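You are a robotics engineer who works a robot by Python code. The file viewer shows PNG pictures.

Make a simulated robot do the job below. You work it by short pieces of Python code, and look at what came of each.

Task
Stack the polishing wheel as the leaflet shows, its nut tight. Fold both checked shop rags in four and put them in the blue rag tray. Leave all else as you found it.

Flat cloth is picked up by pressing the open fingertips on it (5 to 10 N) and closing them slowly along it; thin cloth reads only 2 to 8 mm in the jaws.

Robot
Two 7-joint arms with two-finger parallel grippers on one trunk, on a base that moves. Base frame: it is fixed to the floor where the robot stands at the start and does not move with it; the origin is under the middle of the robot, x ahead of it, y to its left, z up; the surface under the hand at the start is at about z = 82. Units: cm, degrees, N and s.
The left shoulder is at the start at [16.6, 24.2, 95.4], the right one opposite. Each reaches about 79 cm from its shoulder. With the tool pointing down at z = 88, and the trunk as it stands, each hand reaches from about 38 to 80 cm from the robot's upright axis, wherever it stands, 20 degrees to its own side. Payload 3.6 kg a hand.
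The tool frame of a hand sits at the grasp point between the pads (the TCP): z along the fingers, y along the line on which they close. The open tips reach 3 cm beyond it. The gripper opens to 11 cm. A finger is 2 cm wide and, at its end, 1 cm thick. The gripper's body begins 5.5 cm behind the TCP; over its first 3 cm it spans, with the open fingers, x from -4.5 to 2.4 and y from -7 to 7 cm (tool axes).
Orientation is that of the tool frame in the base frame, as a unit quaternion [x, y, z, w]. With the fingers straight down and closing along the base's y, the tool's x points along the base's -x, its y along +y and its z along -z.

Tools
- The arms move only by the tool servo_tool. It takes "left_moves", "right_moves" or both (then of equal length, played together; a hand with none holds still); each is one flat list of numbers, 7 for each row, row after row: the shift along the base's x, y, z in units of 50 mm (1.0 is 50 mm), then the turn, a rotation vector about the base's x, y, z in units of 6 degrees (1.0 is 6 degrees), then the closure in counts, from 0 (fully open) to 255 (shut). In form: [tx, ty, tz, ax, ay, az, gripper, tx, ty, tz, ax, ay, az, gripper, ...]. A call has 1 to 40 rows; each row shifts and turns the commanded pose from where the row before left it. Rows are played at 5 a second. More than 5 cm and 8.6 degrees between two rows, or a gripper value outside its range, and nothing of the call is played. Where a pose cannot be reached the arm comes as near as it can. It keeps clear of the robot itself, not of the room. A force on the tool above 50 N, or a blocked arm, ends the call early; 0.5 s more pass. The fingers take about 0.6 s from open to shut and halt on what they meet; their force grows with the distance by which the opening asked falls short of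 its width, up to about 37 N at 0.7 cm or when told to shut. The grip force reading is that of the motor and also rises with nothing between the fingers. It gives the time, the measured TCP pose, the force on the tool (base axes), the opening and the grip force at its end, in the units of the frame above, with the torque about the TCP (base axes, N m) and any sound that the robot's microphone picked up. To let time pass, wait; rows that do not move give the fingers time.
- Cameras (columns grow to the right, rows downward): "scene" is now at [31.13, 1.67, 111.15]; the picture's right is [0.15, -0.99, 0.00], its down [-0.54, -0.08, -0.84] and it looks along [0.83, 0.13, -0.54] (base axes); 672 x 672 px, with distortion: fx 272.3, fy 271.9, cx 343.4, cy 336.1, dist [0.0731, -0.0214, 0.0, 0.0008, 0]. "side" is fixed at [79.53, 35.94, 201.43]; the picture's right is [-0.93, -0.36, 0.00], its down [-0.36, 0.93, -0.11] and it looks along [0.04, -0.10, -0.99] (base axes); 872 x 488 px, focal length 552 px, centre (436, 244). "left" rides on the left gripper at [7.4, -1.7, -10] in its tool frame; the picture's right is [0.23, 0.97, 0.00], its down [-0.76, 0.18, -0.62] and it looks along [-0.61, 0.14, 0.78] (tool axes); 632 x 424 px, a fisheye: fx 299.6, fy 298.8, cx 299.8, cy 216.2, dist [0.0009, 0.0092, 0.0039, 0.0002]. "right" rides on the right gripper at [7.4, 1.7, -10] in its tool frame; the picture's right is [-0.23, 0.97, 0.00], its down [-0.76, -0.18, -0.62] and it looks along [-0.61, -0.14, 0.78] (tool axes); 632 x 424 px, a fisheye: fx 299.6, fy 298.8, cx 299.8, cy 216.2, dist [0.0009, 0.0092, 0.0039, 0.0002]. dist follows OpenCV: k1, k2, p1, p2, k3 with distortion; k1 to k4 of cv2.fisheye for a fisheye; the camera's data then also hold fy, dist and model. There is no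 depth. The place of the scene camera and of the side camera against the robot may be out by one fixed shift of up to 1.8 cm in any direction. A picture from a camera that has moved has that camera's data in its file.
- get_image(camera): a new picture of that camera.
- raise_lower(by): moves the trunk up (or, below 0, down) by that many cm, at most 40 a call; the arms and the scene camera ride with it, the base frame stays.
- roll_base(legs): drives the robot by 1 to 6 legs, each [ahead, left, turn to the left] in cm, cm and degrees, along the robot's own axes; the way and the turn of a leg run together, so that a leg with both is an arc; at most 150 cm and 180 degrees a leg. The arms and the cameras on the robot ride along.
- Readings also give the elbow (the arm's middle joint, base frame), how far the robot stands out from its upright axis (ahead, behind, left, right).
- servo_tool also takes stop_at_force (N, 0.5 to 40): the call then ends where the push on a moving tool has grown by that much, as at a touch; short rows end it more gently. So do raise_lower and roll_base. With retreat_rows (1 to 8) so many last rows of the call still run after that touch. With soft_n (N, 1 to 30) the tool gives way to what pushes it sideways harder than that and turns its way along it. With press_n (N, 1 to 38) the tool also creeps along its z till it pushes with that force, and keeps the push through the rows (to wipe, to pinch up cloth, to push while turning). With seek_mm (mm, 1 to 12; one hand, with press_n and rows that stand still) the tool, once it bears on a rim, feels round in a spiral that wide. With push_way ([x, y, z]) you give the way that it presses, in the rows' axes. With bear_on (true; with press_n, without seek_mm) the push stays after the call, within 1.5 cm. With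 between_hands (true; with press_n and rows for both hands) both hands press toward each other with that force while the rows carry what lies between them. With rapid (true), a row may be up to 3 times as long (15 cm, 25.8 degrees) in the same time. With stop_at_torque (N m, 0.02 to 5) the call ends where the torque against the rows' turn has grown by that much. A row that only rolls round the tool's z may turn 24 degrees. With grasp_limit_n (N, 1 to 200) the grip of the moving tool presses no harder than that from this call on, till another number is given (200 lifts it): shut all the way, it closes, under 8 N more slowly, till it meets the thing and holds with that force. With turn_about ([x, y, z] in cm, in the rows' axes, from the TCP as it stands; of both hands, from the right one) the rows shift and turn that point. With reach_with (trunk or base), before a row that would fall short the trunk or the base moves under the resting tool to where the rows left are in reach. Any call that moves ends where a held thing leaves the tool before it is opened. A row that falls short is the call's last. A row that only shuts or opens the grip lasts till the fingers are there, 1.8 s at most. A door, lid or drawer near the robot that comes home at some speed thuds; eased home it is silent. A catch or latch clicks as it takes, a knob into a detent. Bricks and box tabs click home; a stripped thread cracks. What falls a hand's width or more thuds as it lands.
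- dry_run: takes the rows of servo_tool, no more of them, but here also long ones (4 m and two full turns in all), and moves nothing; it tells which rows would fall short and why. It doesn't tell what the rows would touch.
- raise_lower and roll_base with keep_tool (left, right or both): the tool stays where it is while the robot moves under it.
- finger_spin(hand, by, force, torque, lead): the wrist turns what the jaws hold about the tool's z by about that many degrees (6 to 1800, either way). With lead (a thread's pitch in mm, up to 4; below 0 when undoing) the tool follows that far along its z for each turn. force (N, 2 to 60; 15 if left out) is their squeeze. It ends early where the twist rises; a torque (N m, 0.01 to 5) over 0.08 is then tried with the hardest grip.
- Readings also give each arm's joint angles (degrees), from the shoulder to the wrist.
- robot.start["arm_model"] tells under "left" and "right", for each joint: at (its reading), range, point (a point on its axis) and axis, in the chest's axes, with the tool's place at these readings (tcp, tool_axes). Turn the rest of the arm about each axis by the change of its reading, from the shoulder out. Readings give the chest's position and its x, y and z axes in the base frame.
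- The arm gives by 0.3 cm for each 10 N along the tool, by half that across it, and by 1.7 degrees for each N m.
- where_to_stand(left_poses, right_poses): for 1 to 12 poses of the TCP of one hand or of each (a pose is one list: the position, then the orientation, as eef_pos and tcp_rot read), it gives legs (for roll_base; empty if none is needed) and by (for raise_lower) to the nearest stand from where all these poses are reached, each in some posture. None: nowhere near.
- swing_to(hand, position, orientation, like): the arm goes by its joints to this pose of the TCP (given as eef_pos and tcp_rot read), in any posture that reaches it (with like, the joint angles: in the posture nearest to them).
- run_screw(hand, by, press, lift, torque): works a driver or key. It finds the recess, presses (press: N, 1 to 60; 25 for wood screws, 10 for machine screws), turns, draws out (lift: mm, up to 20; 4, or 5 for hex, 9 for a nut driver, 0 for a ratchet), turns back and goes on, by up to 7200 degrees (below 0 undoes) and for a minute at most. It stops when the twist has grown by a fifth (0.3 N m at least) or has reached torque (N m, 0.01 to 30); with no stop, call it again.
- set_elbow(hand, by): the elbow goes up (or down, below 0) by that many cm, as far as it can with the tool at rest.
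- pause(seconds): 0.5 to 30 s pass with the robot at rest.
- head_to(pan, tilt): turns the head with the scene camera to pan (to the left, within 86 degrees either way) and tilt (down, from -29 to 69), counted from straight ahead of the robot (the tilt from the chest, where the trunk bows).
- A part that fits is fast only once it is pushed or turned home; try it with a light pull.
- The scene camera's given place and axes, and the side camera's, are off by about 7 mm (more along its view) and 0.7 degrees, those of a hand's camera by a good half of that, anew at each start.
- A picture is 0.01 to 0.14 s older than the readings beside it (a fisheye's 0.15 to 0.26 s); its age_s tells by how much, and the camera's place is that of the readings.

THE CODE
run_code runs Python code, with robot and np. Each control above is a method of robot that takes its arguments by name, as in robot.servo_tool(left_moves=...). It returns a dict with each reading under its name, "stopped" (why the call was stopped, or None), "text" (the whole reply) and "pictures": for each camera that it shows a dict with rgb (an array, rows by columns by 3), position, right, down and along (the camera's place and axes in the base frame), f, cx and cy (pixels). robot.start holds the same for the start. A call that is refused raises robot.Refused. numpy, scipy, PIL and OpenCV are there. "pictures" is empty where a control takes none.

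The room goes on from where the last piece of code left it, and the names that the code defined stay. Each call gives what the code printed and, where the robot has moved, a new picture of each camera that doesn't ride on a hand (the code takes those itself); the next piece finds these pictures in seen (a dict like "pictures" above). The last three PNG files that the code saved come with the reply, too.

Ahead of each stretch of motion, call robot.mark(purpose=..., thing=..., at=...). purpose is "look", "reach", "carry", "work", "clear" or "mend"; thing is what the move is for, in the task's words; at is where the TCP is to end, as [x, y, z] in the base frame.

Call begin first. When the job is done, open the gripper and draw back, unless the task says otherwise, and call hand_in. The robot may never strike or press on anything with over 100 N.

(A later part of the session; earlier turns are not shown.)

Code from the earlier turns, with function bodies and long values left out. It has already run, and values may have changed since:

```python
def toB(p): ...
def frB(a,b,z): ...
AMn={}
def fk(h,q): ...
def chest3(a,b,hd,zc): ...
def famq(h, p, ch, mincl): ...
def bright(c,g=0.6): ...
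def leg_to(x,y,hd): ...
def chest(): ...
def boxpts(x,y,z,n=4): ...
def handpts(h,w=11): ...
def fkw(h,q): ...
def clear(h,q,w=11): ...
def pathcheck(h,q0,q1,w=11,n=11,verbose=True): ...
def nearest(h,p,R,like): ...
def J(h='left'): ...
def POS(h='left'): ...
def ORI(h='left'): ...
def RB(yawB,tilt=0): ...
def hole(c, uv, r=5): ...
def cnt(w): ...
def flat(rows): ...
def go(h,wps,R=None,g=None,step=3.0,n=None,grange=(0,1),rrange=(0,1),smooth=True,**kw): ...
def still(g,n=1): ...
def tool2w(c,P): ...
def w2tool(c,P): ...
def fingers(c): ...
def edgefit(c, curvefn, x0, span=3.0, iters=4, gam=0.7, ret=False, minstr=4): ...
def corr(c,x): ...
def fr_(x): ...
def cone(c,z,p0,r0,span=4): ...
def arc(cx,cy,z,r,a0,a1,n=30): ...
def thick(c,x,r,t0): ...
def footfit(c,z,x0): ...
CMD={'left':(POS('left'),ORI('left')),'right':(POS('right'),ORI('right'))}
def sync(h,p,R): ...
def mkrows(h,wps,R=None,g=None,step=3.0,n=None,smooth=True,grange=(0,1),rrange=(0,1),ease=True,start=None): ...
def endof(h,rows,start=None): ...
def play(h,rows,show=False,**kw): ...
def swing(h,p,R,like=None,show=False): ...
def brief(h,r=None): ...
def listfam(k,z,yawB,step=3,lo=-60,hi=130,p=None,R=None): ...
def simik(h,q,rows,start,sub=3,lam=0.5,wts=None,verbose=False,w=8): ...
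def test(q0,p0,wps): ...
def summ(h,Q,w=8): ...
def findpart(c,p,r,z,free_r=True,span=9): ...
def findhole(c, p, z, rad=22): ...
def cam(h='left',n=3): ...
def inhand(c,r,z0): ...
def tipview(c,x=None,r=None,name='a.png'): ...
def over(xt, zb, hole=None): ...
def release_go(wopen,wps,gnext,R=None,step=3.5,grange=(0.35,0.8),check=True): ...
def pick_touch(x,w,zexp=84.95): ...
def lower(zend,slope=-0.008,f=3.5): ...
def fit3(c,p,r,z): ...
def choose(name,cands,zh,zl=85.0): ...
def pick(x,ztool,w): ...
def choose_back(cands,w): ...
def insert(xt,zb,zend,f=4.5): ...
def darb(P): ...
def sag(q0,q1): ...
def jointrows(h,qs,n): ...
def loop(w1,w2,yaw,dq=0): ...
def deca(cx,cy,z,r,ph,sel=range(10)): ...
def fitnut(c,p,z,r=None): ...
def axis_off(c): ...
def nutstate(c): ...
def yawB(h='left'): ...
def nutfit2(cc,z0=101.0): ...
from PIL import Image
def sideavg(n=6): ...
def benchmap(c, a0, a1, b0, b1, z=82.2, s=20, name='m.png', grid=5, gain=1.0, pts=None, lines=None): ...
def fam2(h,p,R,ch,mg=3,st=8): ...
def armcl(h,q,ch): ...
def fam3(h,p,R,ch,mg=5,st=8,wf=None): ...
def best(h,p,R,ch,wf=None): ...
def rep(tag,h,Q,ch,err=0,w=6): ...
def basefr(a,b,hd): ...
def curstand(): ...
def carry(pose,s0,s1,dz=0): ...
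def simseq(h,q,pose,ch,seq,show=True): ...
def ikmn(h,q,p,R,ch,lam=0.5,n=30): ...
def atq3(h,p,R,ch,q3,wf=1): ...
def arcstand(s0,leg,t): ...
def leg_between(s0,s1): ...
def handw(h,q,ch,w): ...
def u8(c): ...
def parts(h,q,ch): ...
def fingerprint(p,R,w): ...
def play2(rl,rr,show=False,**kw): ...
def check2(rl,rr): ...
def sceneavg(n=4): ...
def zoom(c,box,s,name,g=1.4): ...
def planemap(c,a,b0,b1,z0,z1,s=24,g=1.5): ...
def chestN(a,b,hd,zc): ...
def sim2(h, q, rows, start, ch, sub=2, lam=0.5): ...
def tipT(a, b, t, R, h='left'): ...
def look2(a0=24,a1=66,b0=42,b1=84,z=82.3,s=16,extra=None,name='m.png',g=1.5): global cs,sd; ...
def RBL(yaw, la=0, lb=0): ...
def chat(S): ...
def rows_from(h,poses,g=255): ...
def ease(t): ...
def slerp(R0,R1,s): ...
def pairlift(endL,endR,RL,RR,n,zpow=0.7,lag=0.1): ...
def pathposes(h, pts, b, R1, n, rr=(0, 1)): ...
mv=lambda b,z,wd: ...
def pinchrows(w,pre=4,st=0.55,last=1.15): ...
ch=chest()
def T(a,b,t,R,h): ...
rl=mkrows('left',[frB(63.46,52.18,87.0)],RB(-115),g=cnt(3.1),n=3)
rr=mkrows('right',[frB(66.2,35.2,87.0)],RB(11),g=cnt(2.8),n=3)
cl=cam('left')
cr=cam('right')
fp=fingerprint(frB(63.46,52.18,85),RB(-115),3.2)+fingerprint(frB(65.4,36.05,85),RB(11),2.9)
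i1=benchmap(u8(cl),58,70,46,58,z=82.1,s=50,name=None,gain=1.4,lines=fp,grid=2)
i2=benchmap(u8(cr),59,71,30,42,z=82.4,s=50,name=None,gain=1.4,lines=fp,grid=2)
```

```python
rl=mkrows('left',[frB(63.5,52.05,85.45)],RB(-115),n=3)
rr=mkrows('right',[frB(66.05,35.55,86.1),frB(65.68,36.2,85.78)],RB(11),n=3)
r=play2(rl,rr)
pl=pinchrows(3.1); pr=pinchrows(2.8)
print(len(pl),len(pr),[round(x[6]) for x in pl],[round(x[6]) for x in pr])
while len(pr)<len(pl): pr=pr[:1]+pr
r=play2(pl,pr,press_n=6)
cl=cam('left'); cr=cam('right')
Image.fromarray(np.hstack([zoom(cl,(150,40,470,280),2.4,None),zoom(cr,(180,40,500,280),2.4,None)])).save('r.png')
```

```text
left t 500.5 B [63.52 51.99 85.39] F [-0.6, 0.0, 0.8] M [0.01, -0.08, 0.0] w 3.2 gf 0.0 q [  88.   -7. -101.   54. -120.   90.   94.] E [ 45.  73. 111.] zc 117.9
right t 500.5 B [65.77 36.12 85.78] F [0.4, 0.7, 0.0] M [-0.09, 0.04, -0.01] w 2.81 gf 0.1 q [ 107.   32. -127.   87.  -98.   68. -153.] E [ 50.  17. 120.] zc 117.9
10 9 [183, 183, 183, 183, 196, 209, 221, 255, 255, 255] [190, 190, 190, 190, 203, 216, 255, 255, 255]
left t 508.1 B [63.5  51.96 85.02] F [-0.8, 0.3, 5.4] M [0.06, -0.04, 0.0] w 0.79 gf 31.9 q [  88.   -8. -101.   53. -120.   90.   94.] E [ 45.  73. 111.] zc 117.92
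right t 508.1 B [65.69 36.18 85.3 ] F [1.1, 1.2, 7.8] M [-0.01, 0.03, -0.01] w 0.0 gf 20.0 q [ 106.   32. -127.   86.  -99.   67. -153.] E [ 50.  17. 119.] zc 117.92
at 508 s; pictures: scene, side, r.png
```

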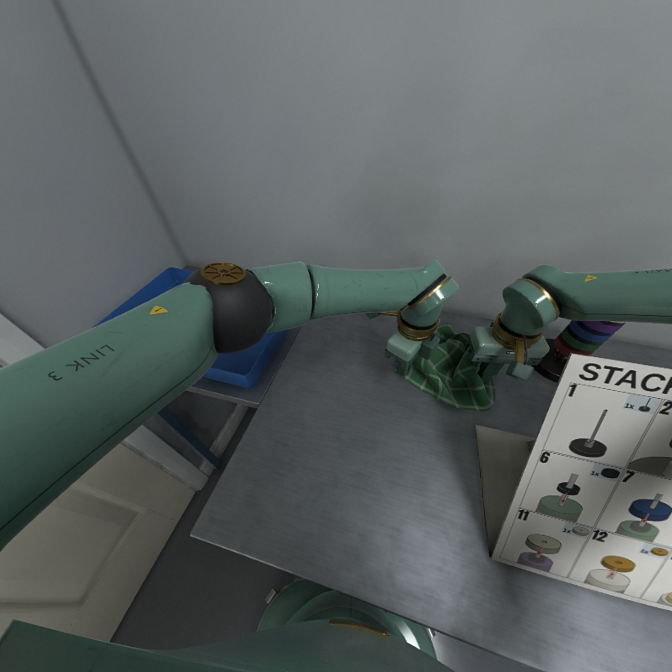

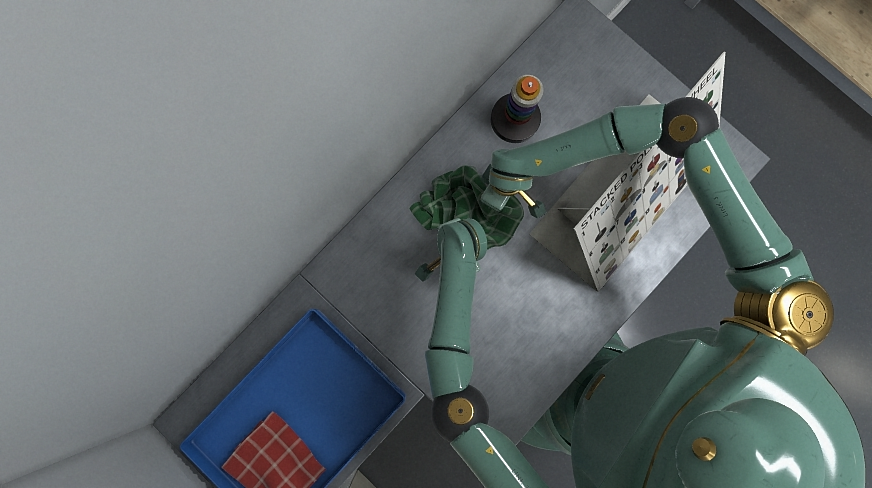

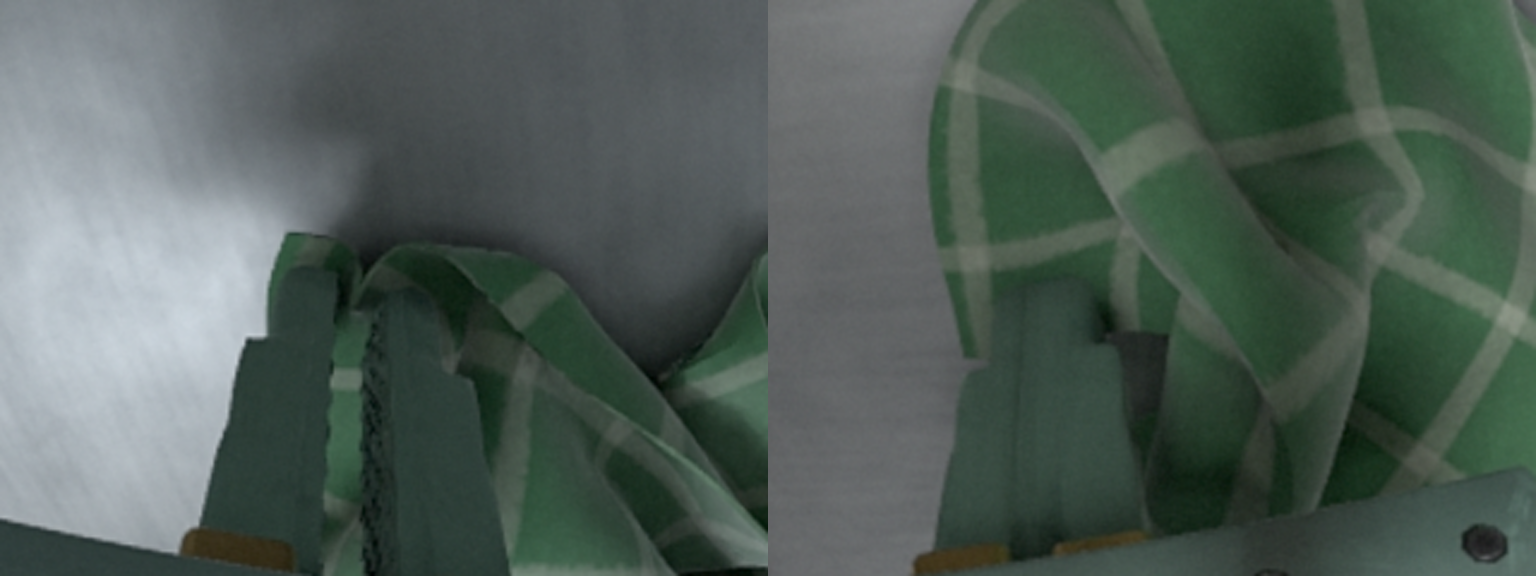

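```python
fp=fingerprint(POS('right'),ORI('right'),0)
i2=benchmap(u8(cr),59,71,30,42,z=82.4,s=50,name=None,gain=1.6,lines=fp,grid=2)
i1=benchmap(u8(cl),58,70,46,58,z=82.1,s=50,name=None,gain=1.6,lines=fingerprint(POS('left'),ORI('left'),0.8),grid=2)
Image.fromarray(np.hstack([i1,i2])).save('m.png')
print(ORI('right').as_matrix()[:,2],ORI('left').as_matrix()[:,2])
sd=sideavg(3); cs=sceneavg(3)
Image.fromarray(np.hstack([zoom(sd,(400,150,540,270),5,None),zoom(cs,(380,310,520,430),5,None)])).save('s.png')
print(r['text'])
```

```text
[ 0. -0. -1.] [ 0. -0. -1.]
time: 508.1
left_eef_pos: [78.3, 24.53, 85.02]
left_tcp_rot: [0.93, 0.367, 0.001, 0.001]
left_contact_force: [-0.8, 0.3, 5.4]
left_mean force: [-0.68, 0.1, 5.51]
left_moment: [0.06, -0.04, 0.0]
left_grip_width: 0.79
left_gripper_force: 31.9
left_joint angles: [87.9, -7.7, -101.3, 52.8, -119.7, 90.0, 93.5]
left_elbow: [69.11, 50.99, 111.31]
right_eef_pos: [74.44, 9.07, 85.3]
right_tcp_rot: [0.096, 0.995, 0.0, 0.001]
right_contact_force: [1.1, 1.2, 7.8]
right_mean force: [0.14, 0.53, 5.36]
right_moment: [-0.01, 0.03, -0.01]
right_grip_width: 0.0
right_gripper_force: 20.0
right_joint angles: [106.1, 32.2, -127.2, 86.4, -98.9, 67.3, -153.0]
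right_elbow: [52.49, -2.5, 119.41]
left joints allow a turn about the tool's z of: [270.0, -80.0]
right joints allow a turn about the tool's z of: [350.0, -20.0]
trunk travel left (down, up): [-29.3, 47.0]
robot x, y, heading: [28.61, 43.97, -14.9]
stands out: [59.0, 32.0, 30.0, 47.0]
chest position: [33.91, 42.7, 117.92]
chest axes: [[0.9547, -0.2546, -0.154], [0.2577, 0.9662, -0.0002], [0.1489, -0.0395, 0.9881]]
head pan, tilt: [8.0, 47.9]
at 508 s; pictures: m.png, s.png
```

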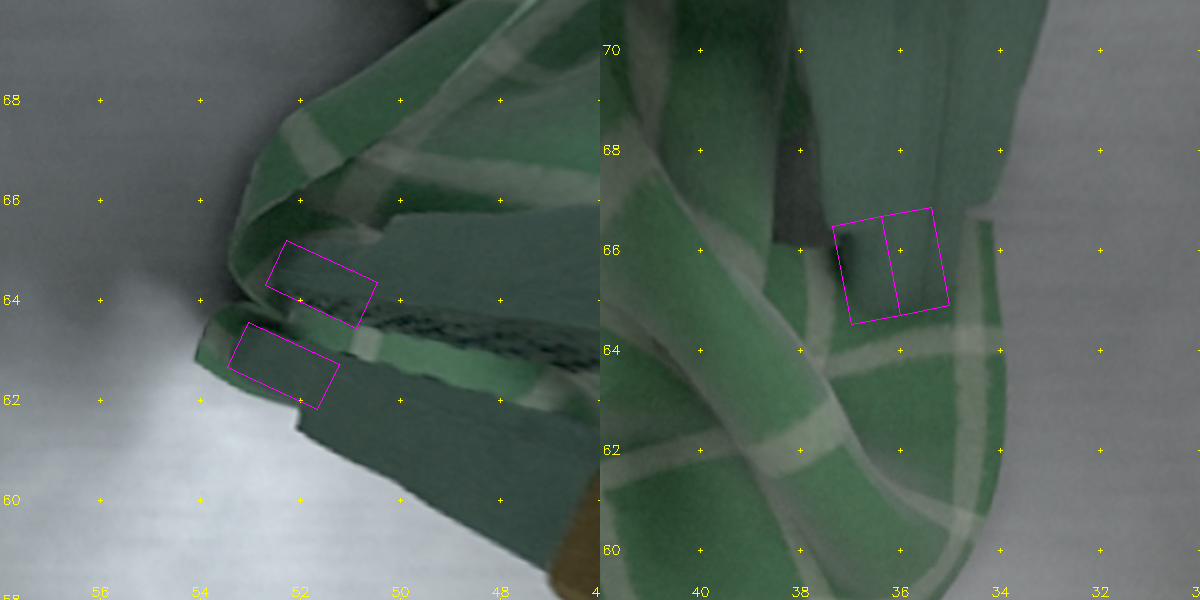

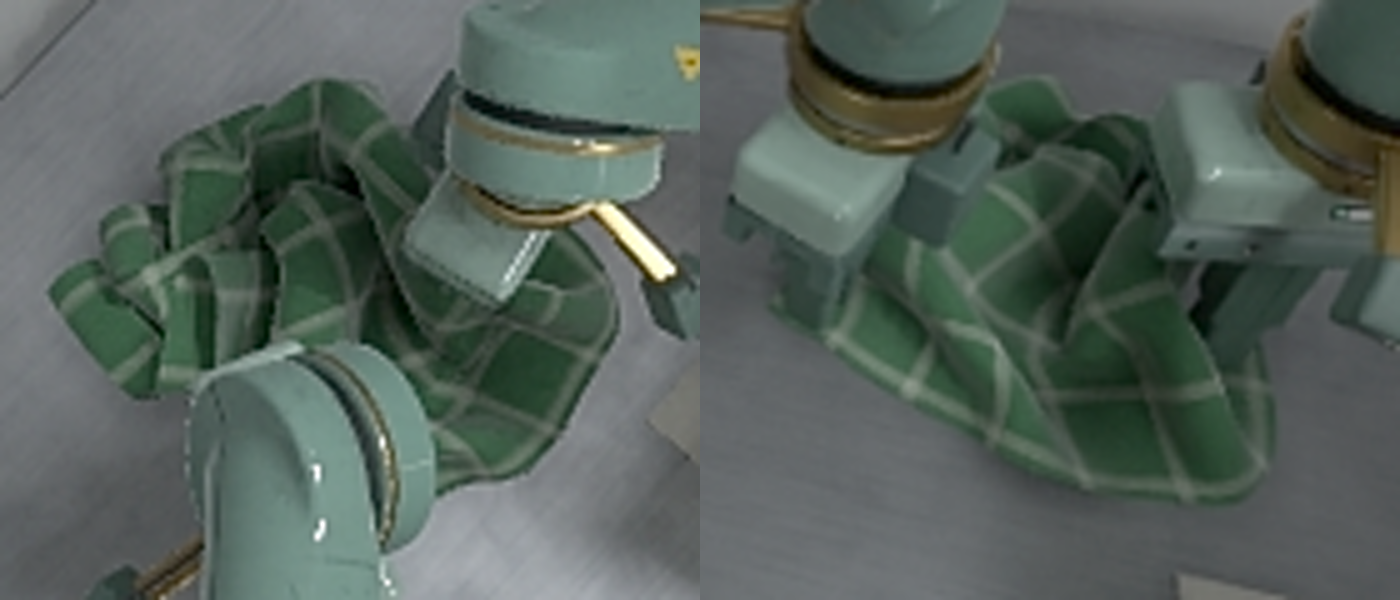

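```python
robot.mark(purpose='mend',thing='green checked shop rag, right corner (first pinch missed)',at=[float(x) for x in frB(65.05,36.8,85.4)])
CMD['right']=(POS('right'),ORI('right'))
r1=mkrows('right',[frB(65.69,36.18,85.8)],RB(11),g=255,n=1)
st=endof('right',r1)
r2=mkrows('right',[frB(65.05,36.8,85.78)],RB(8),g=cnt(3.6),n=5,start=st)
r2[0][6]=cnt(1.3)
for i,w in enumerate((1.3,1.9,2.5,3.1,3.6)): r2[i][6]=cnt(w)
r=play('right',r1+r2+still(cnt(3.6),2))
cr=cam('right')
fp=fingerprint(POS('right'),ORI('right'),3.6)
i2=benchmap(u8(cr),59,71,30,42,z=82.4,s=50,name=None,gain=1.6,lines=fp,grid=2)
Image.fromarray(np.hstack([i2,zoom(cr,(180,40,500,280),2.5,None,1.6)])).save('m.png')
```

```text
right t 509.9 B [65.08 36.68 85.51] F [0.2, 0.6, -0.1] M [-0.09, 0.01, 0.0] w 3.6 gf 0.0 q [ 107.   32. -127.   88.  -99.   68. -149.] E [ 50.  17. 120.] zc 117.92
at 510 s; pictures: scene, side, m.png
```

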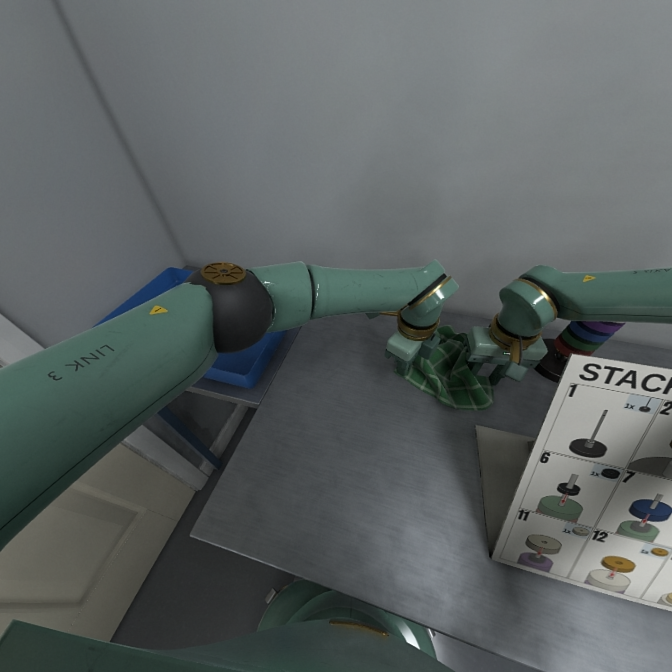

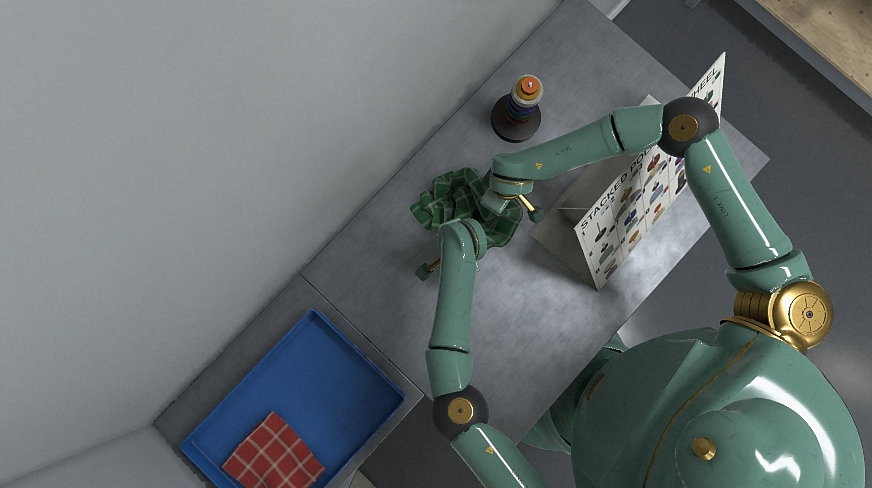

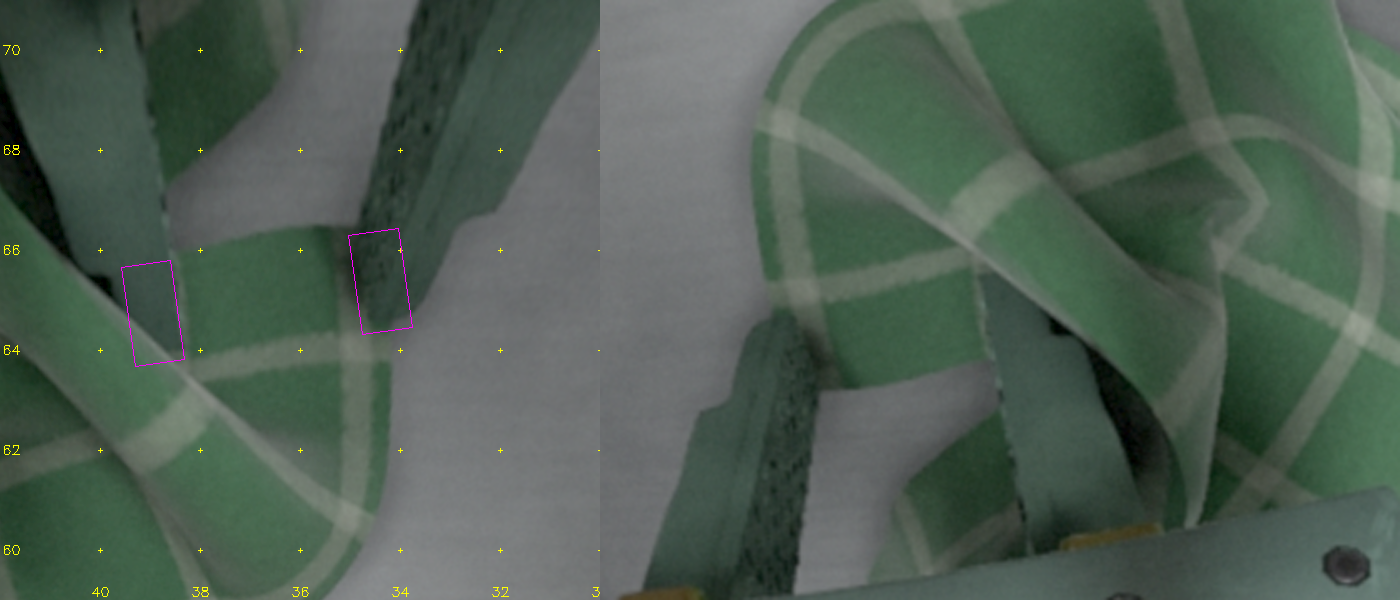

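```python
CMD['right']=(POS('right'),ORI('right'))
p=toB(POS('right'))
rows=mkrows('right',[frB(65.1,36.85,86.05)],RB(8),g=cnt(3.6),n=1)
st=endof('right',rows)
rows+=mkrows('right',[frB(65.05,37.3,86.0)],RB(8),g=cnt(3.25),n=1,start=st); rows[-1][6]=cnt(3.25)
rows+=still(cnt(3.25),1)
st=endof('right',rows)
r3=mkrows('right',[frB(65.05,37.35,85.6)],RB(8),n=1,start=st); r3[0][6]=cnt(3.25)
r=play('right',rows+r3+still(cnt(3.25),1))
cr=cam('right')
fp=fingerprint(POS('right'),ORI('right'),3.25)
i2=benchmap(u8(cr),59,71,30,42,z=82.4,s=50,name=None,gain=1.6,lines=fp,grid=2)
Image.fromarray(np.hstack([i2,zoom(cr,(180,40,500,280),2.5,None,1.6)])).save('m.png')
```

```text
right t 511.2 B [65.05 37.39 85.62] F [0.3, 0.6, 0.1] M [-0.09, 0.04, 0.0] w 3.2 gf 0.0 q [ 107.   31. -127.   88. -100.   68. -147.] E [ 50.  18. 120.] zc 117.92
at 511 s; pictures: scene, side, m.png
```

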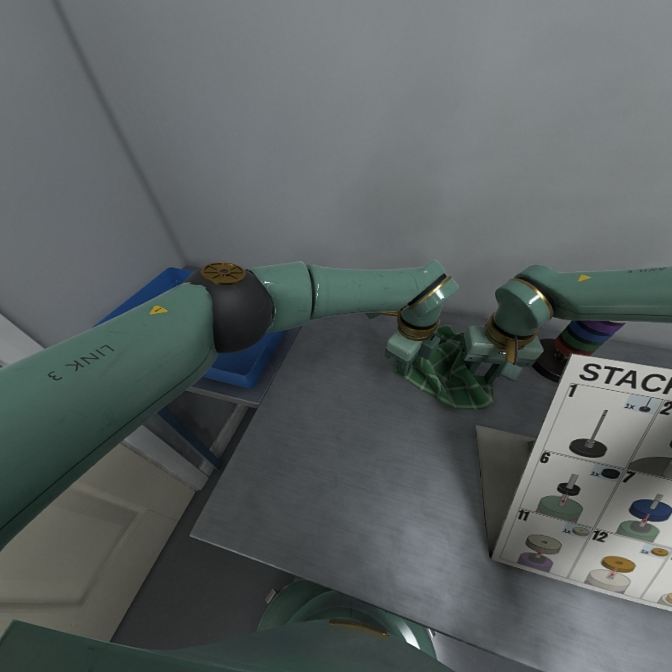

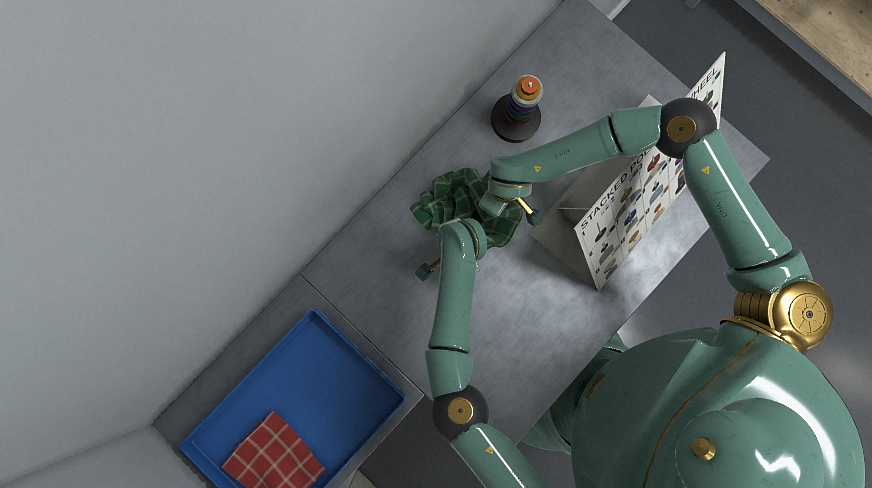

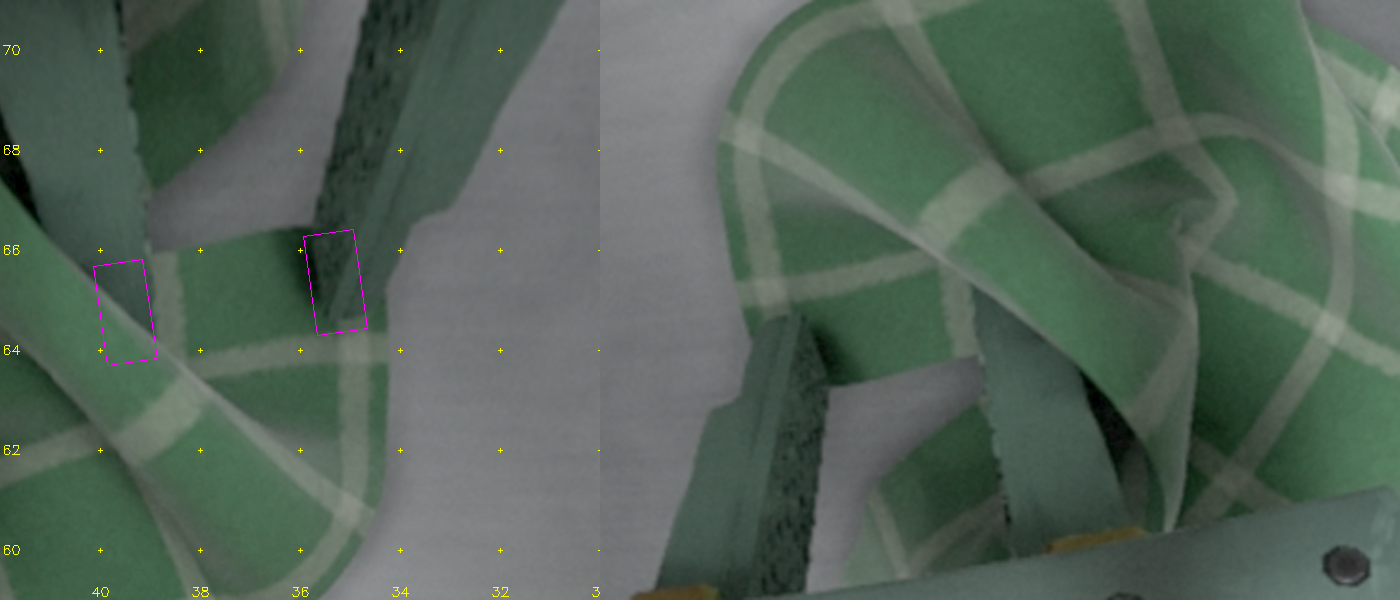

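```python
r=play('right',pinchrows(3.25,4,0.5),press_n=7)
cr=cam('right')
fp=fingerprint(POS('right'),ORI('right'),0.3)
i2=benchmap(u8(cr),59,71,30,42,z=82.4,s=50,name=None,gain=1.6,lines=fp,grid=2)
Image.fromarray(np.hstack([i2,zoom(cr,(180,40,500,280),2.5,None,1.6)])).save('m.png')
brief('left')
```

```text
right t 513.9 B [65.03 37.45 85.32] F [1.1, 0.0, 7.5] M [-0.11, 0.06, 0.0] w 0.0 gf 28.2 q [ 106.   31. -127.   88. -100.   67. -147.] E [ 50.  18. 119.] zc 117.92
left t 513.9 B [63.51 51.94 85.01] F [-0.4, 0.3, 6.0] M [0.03, -0.04, 0.0] w 0.79 gf 31.4 q [  88.   -8. -101.   53. -120.   90.   94.] E [ 45.  73. 111.] zc 117.92
at 514 s; pictures: scene, side, m.png
```

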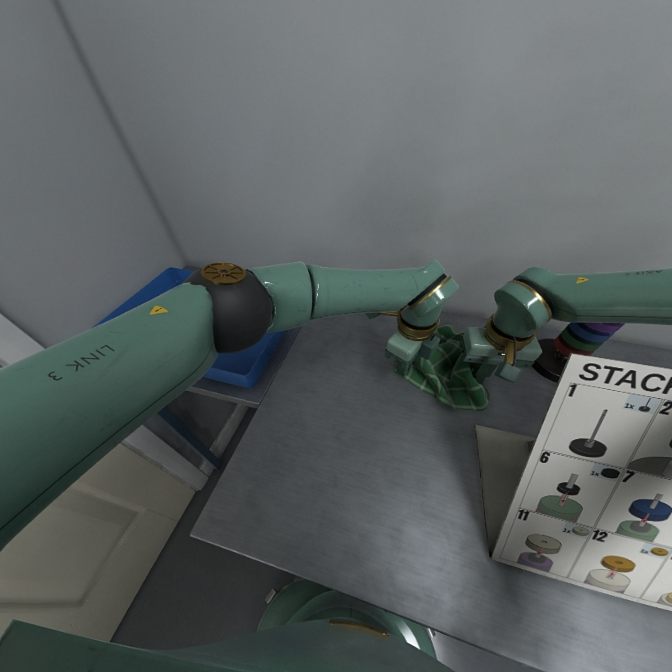

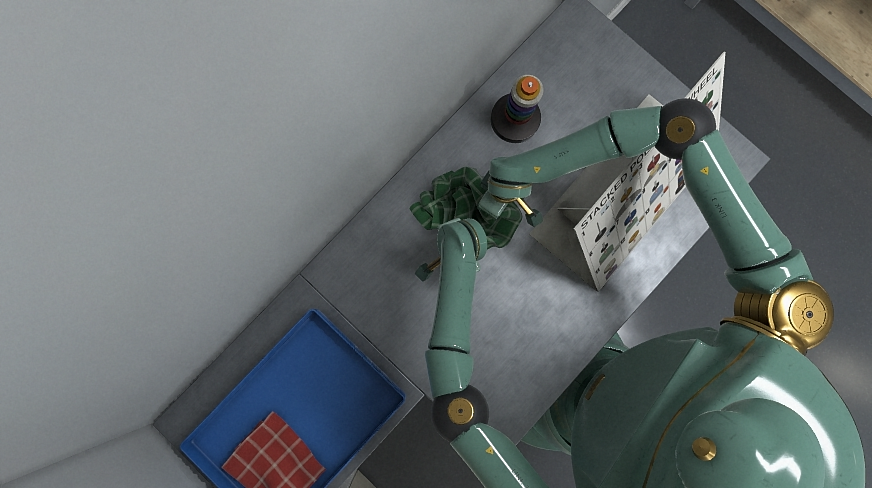

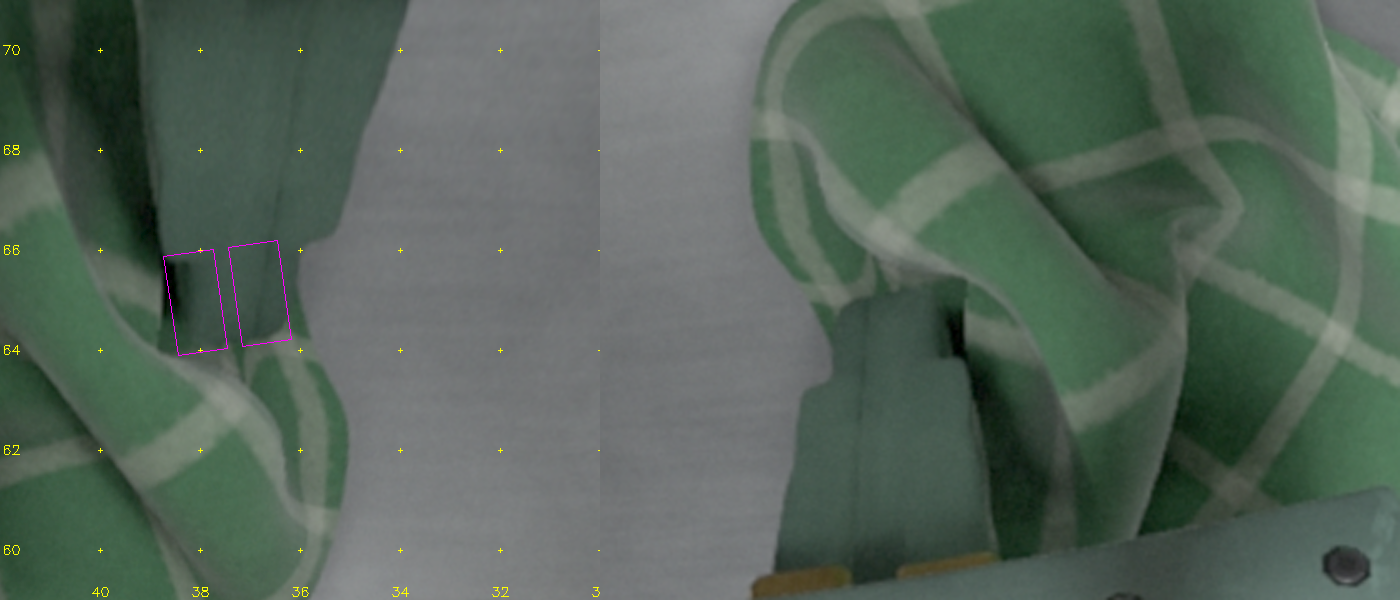

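```python
robot.mark(purpose='work',thing='green checked shop rag: lift by its corners and spread',at=[float(x) for x in frB(43,75,117)])
CMD['right']=(POS('right'),ORI('right')); CMD['left']=(POS('left'),ORI('left'))
rl=mkrows('left',[frB(63.2,53.2,89.5)],RB(-113),g=255,n=5)
rr=mkrows('right',[frB(64.9,37.6,89.8)],RB(0),g=255,n=5)
check2(rl,rr)
r=play2(rl+still(255,1),rr+still(255,1))
cl=cam('left'); cr=cam('right')
Image.fromarray(np.hstack([zoom(cl,(150,40,470,280),2.4,None),zoom(cr,(180,40,500,280),2.4,None)])).save('r.png')
sd=sideavg(3); cs=sceneavg(3)
Image.fromarray(np.hstack([zoom(sd,(400,150,540,270),5,None),zoom(cs,(380,300,520,420),5,None)])).save('s.png')
```

```text
chk        l q [  93.   -3. -100.   61. -119.   94.   96.] E [ 46.  76. 114.] mg 16(j2) arm 13.8 hand 15.7 wall 14.3 arb 23.7 err 0.00
chk        r q [ 109.   34. -122.   91. -102.   76. -142.] E [ 49.  17. 121.] mg 22(j3) arm 4.3 hand 6.2 wall 15.5 arb 8.5 err 0.00
n 5 hand-hand min 3.0 end 3.8 elbow/leaflet min [11.3 11.3  8.8  8.7]
left t 515.4 B [63.21 53.25 89.3 ] F [-0.4, -0.3, 0.6] M [0.03, -0.05, 0.0] w 0.76 gf 31.2 q [  93.   -3. -100.   61. -119.   94.   96.] E [ 46.  76. 114.] zc 117.92
right t 515.4 B [64.97 37.52 89.49] F [0.4, 0.5, -0.2] M [-0.08, 0.04, -0.01] w 0.0 gf 29.0 q [ 111.   33. -126.   91.  -98.   72. -141.] E [ 49.  17. 122.] zc 117.92
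at 515 s; pictures: scene, side, r.png, s.png
```

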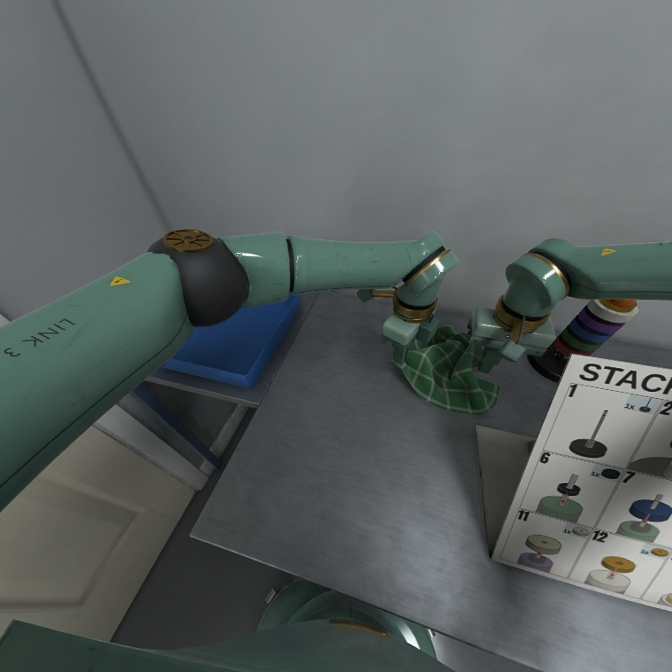

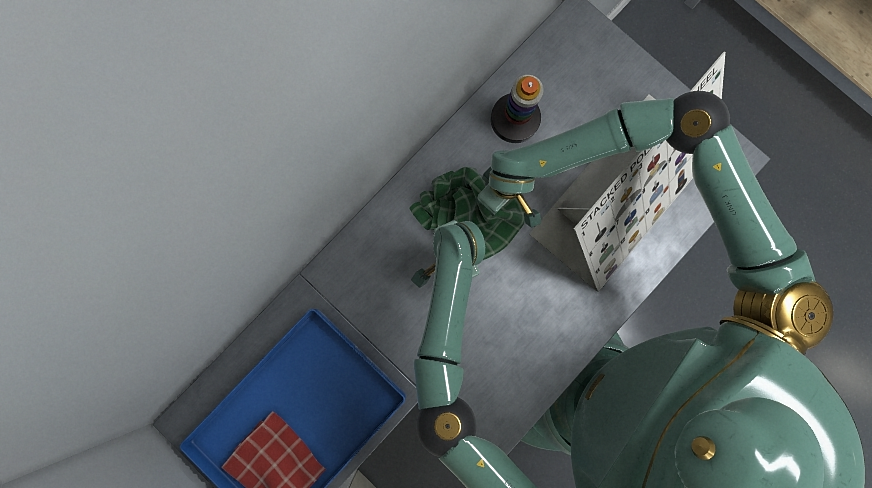

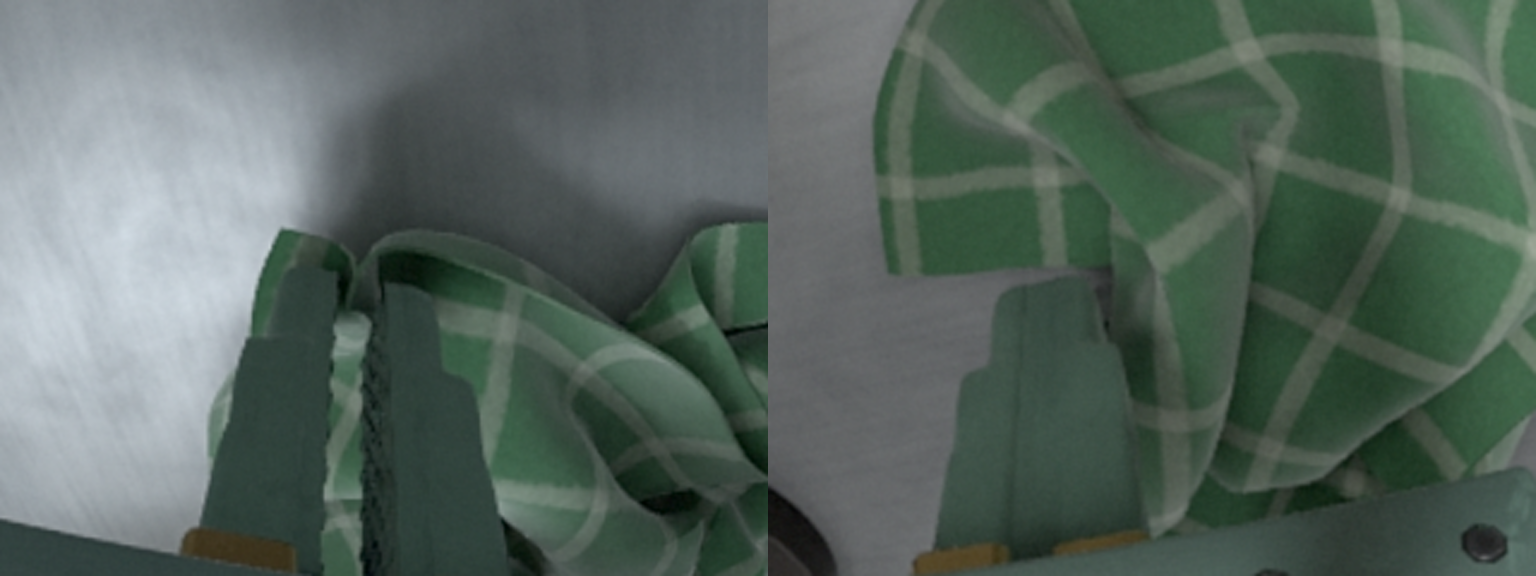

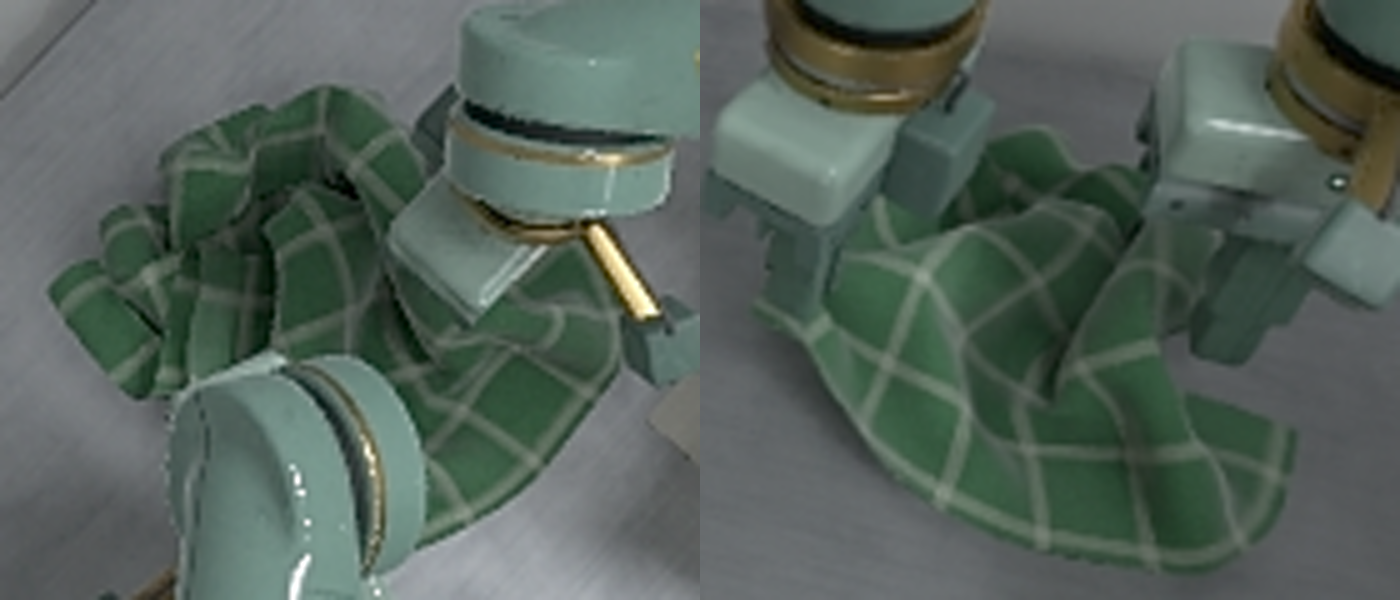

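```python
i2=benchmap(u8(cr),56,71,29,44,z=82.4,s=44,name=None,gain=1.6,grid=2)
i1=benchmap(u8(cs),56,71,29,44,z=82.2,s=44,name=None,gain=1.6,grid=2)
Image.fromarray(np.hstack([i1,i2])).save('m.png')
```

```text
at 515 s; pictures: m.png
```

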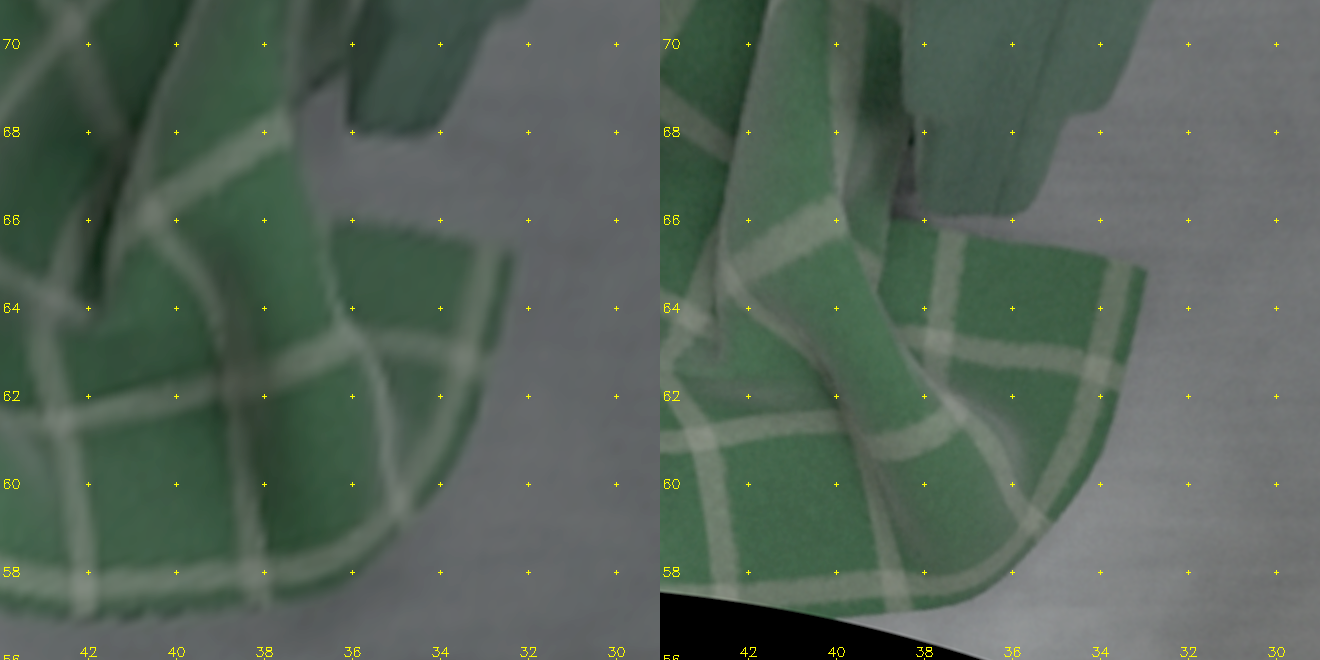

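```python
robot.mark(purpose='mend',thing='green checked shop rag, right corner (wider pinch)',at=[float(x) for x in frB(64.35,36.7,85.4)])
CMD['right']=(POS('right'),ORI('right')); CMD['left']=(POS('left'),ORI('left'))
rows=mkrows('right',[frB(65.0,35.6,88.3),frB(64.9,35.6,86.4),frB(64.55,36.3,85.95),frB(64.35,36.75,85.75)],RB(-12),g=cnt(4.6),n=8,grange=(0,0.5),rrange=(0,0.6))
check2([],rows)
r=play('right',rows+still(cnt(4.6),2))
cr=cam('right')
fp=fingerprint(POS('right'),ORI('right'),4.6)
i2=benchmap(u8(cr),59,71,30,42,z=82.4,s=50,name=None,gain=1.6,lines=fp,grid=2)
Image.fromarray(np.hstack([i2,zoom(cr,(180,40,500,280),2.5,None,1.6)])).save('m.png')
```

```text
chk        l q [  93.   -3. -100.   61. -119.   94.   96.] E [ 46.  76. 114.] mg 20(j2) arm 14.2 hand 15.8 wall 14.5 arb 24.9 err 0.00
chk        r q [ 104.   35. -121.   90. -106.   72. -128.] E [ 49.  16. 118.] mg 22(j3) arm 3.3 hand 6.5 wall 15.5 arb 7.6 err 0.00
n 8 hand-hand min 4.3 end 4.3 elbow/leaflet min [10.3 10.3  7.7  7.8]
right t 517.5 B [64.29 36.78 85.74] F [0.4, 0.4, 0.1] M [-0.07, 0.04, 0.0] w 4.61 gf 0.0 q [ 107.   33. -126.   91. -102.   68. -126.] E [ 49.  17. 120.] zc 117.92
at 518 s; pictures: scene, side, m.png
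```

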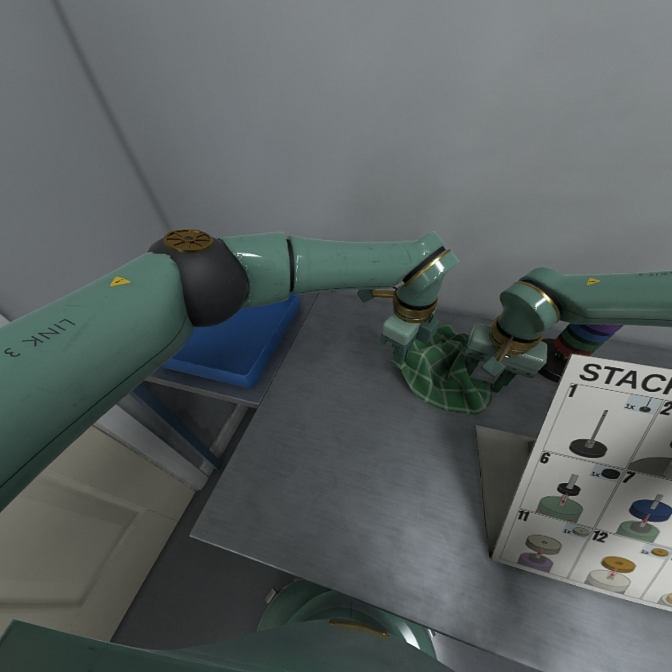

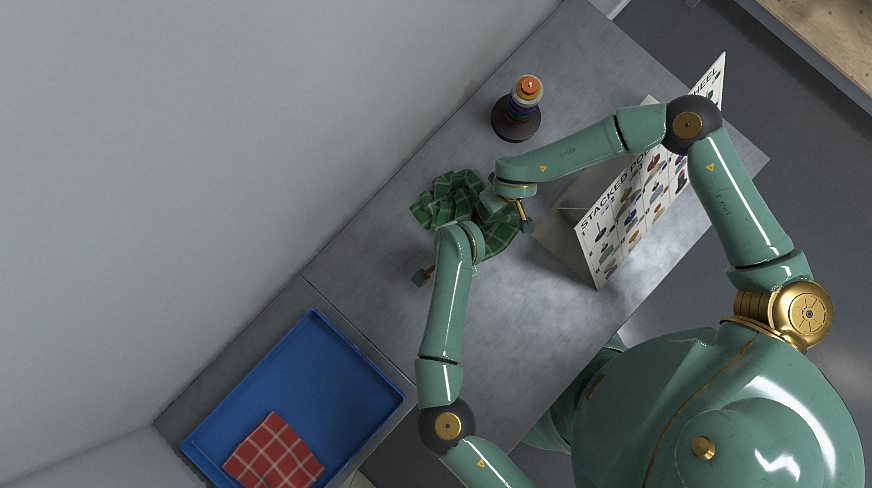

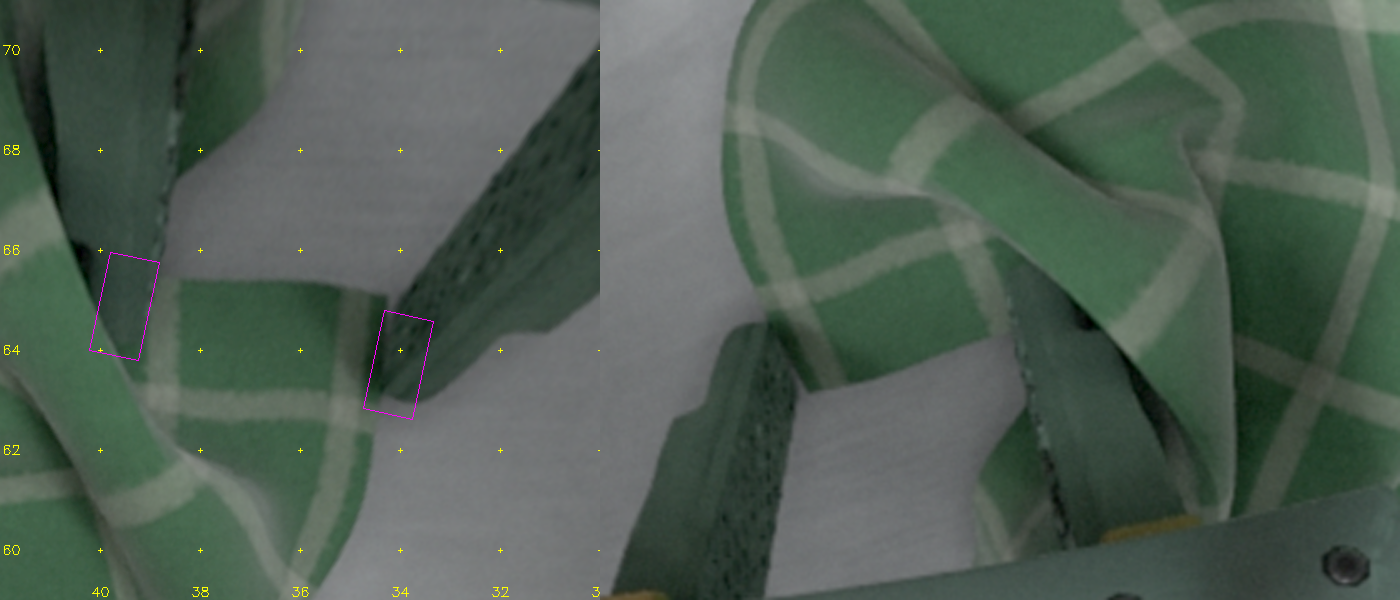

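```python
pr=pinchrows(4.6,4,0.48); print([round(11.02*(1-x[6]/255),2) for x in pr])
r=play('right',pr,press_n=7)
cr=cam('right')
fp=fingerprint(POS('right'),ORI('right'),0.3)
i2=benchmap(u8(cr),59,71,30,42,z=82.4,s=50,name=None,gain=1.6,lines=fp,grid=2)
Image.fromarray(np.hstack([i2,zoom(cr,(180,40,500,280),2.5,None,1.6)])).save('m.png')
```

```text
[4.6, 4.6, 4.6, 4.6, 4.12, 3.64, 3.16, 2.68, 2.2, 1.72, 1.24, 0.0, 0.0, 0.0]
right t 525.5 B [64.27 36.84 85.32] F [0.9, -0.4, 8.0] M [-0.07, 0.09, -0.01] w 0.29 gf 5.5 q [ 106.   33. -126.   90. -102.   68. -126.] E [ 49.  17. 119.] zc 117.93
at 526 s; pictures: scene, side, m.png
```

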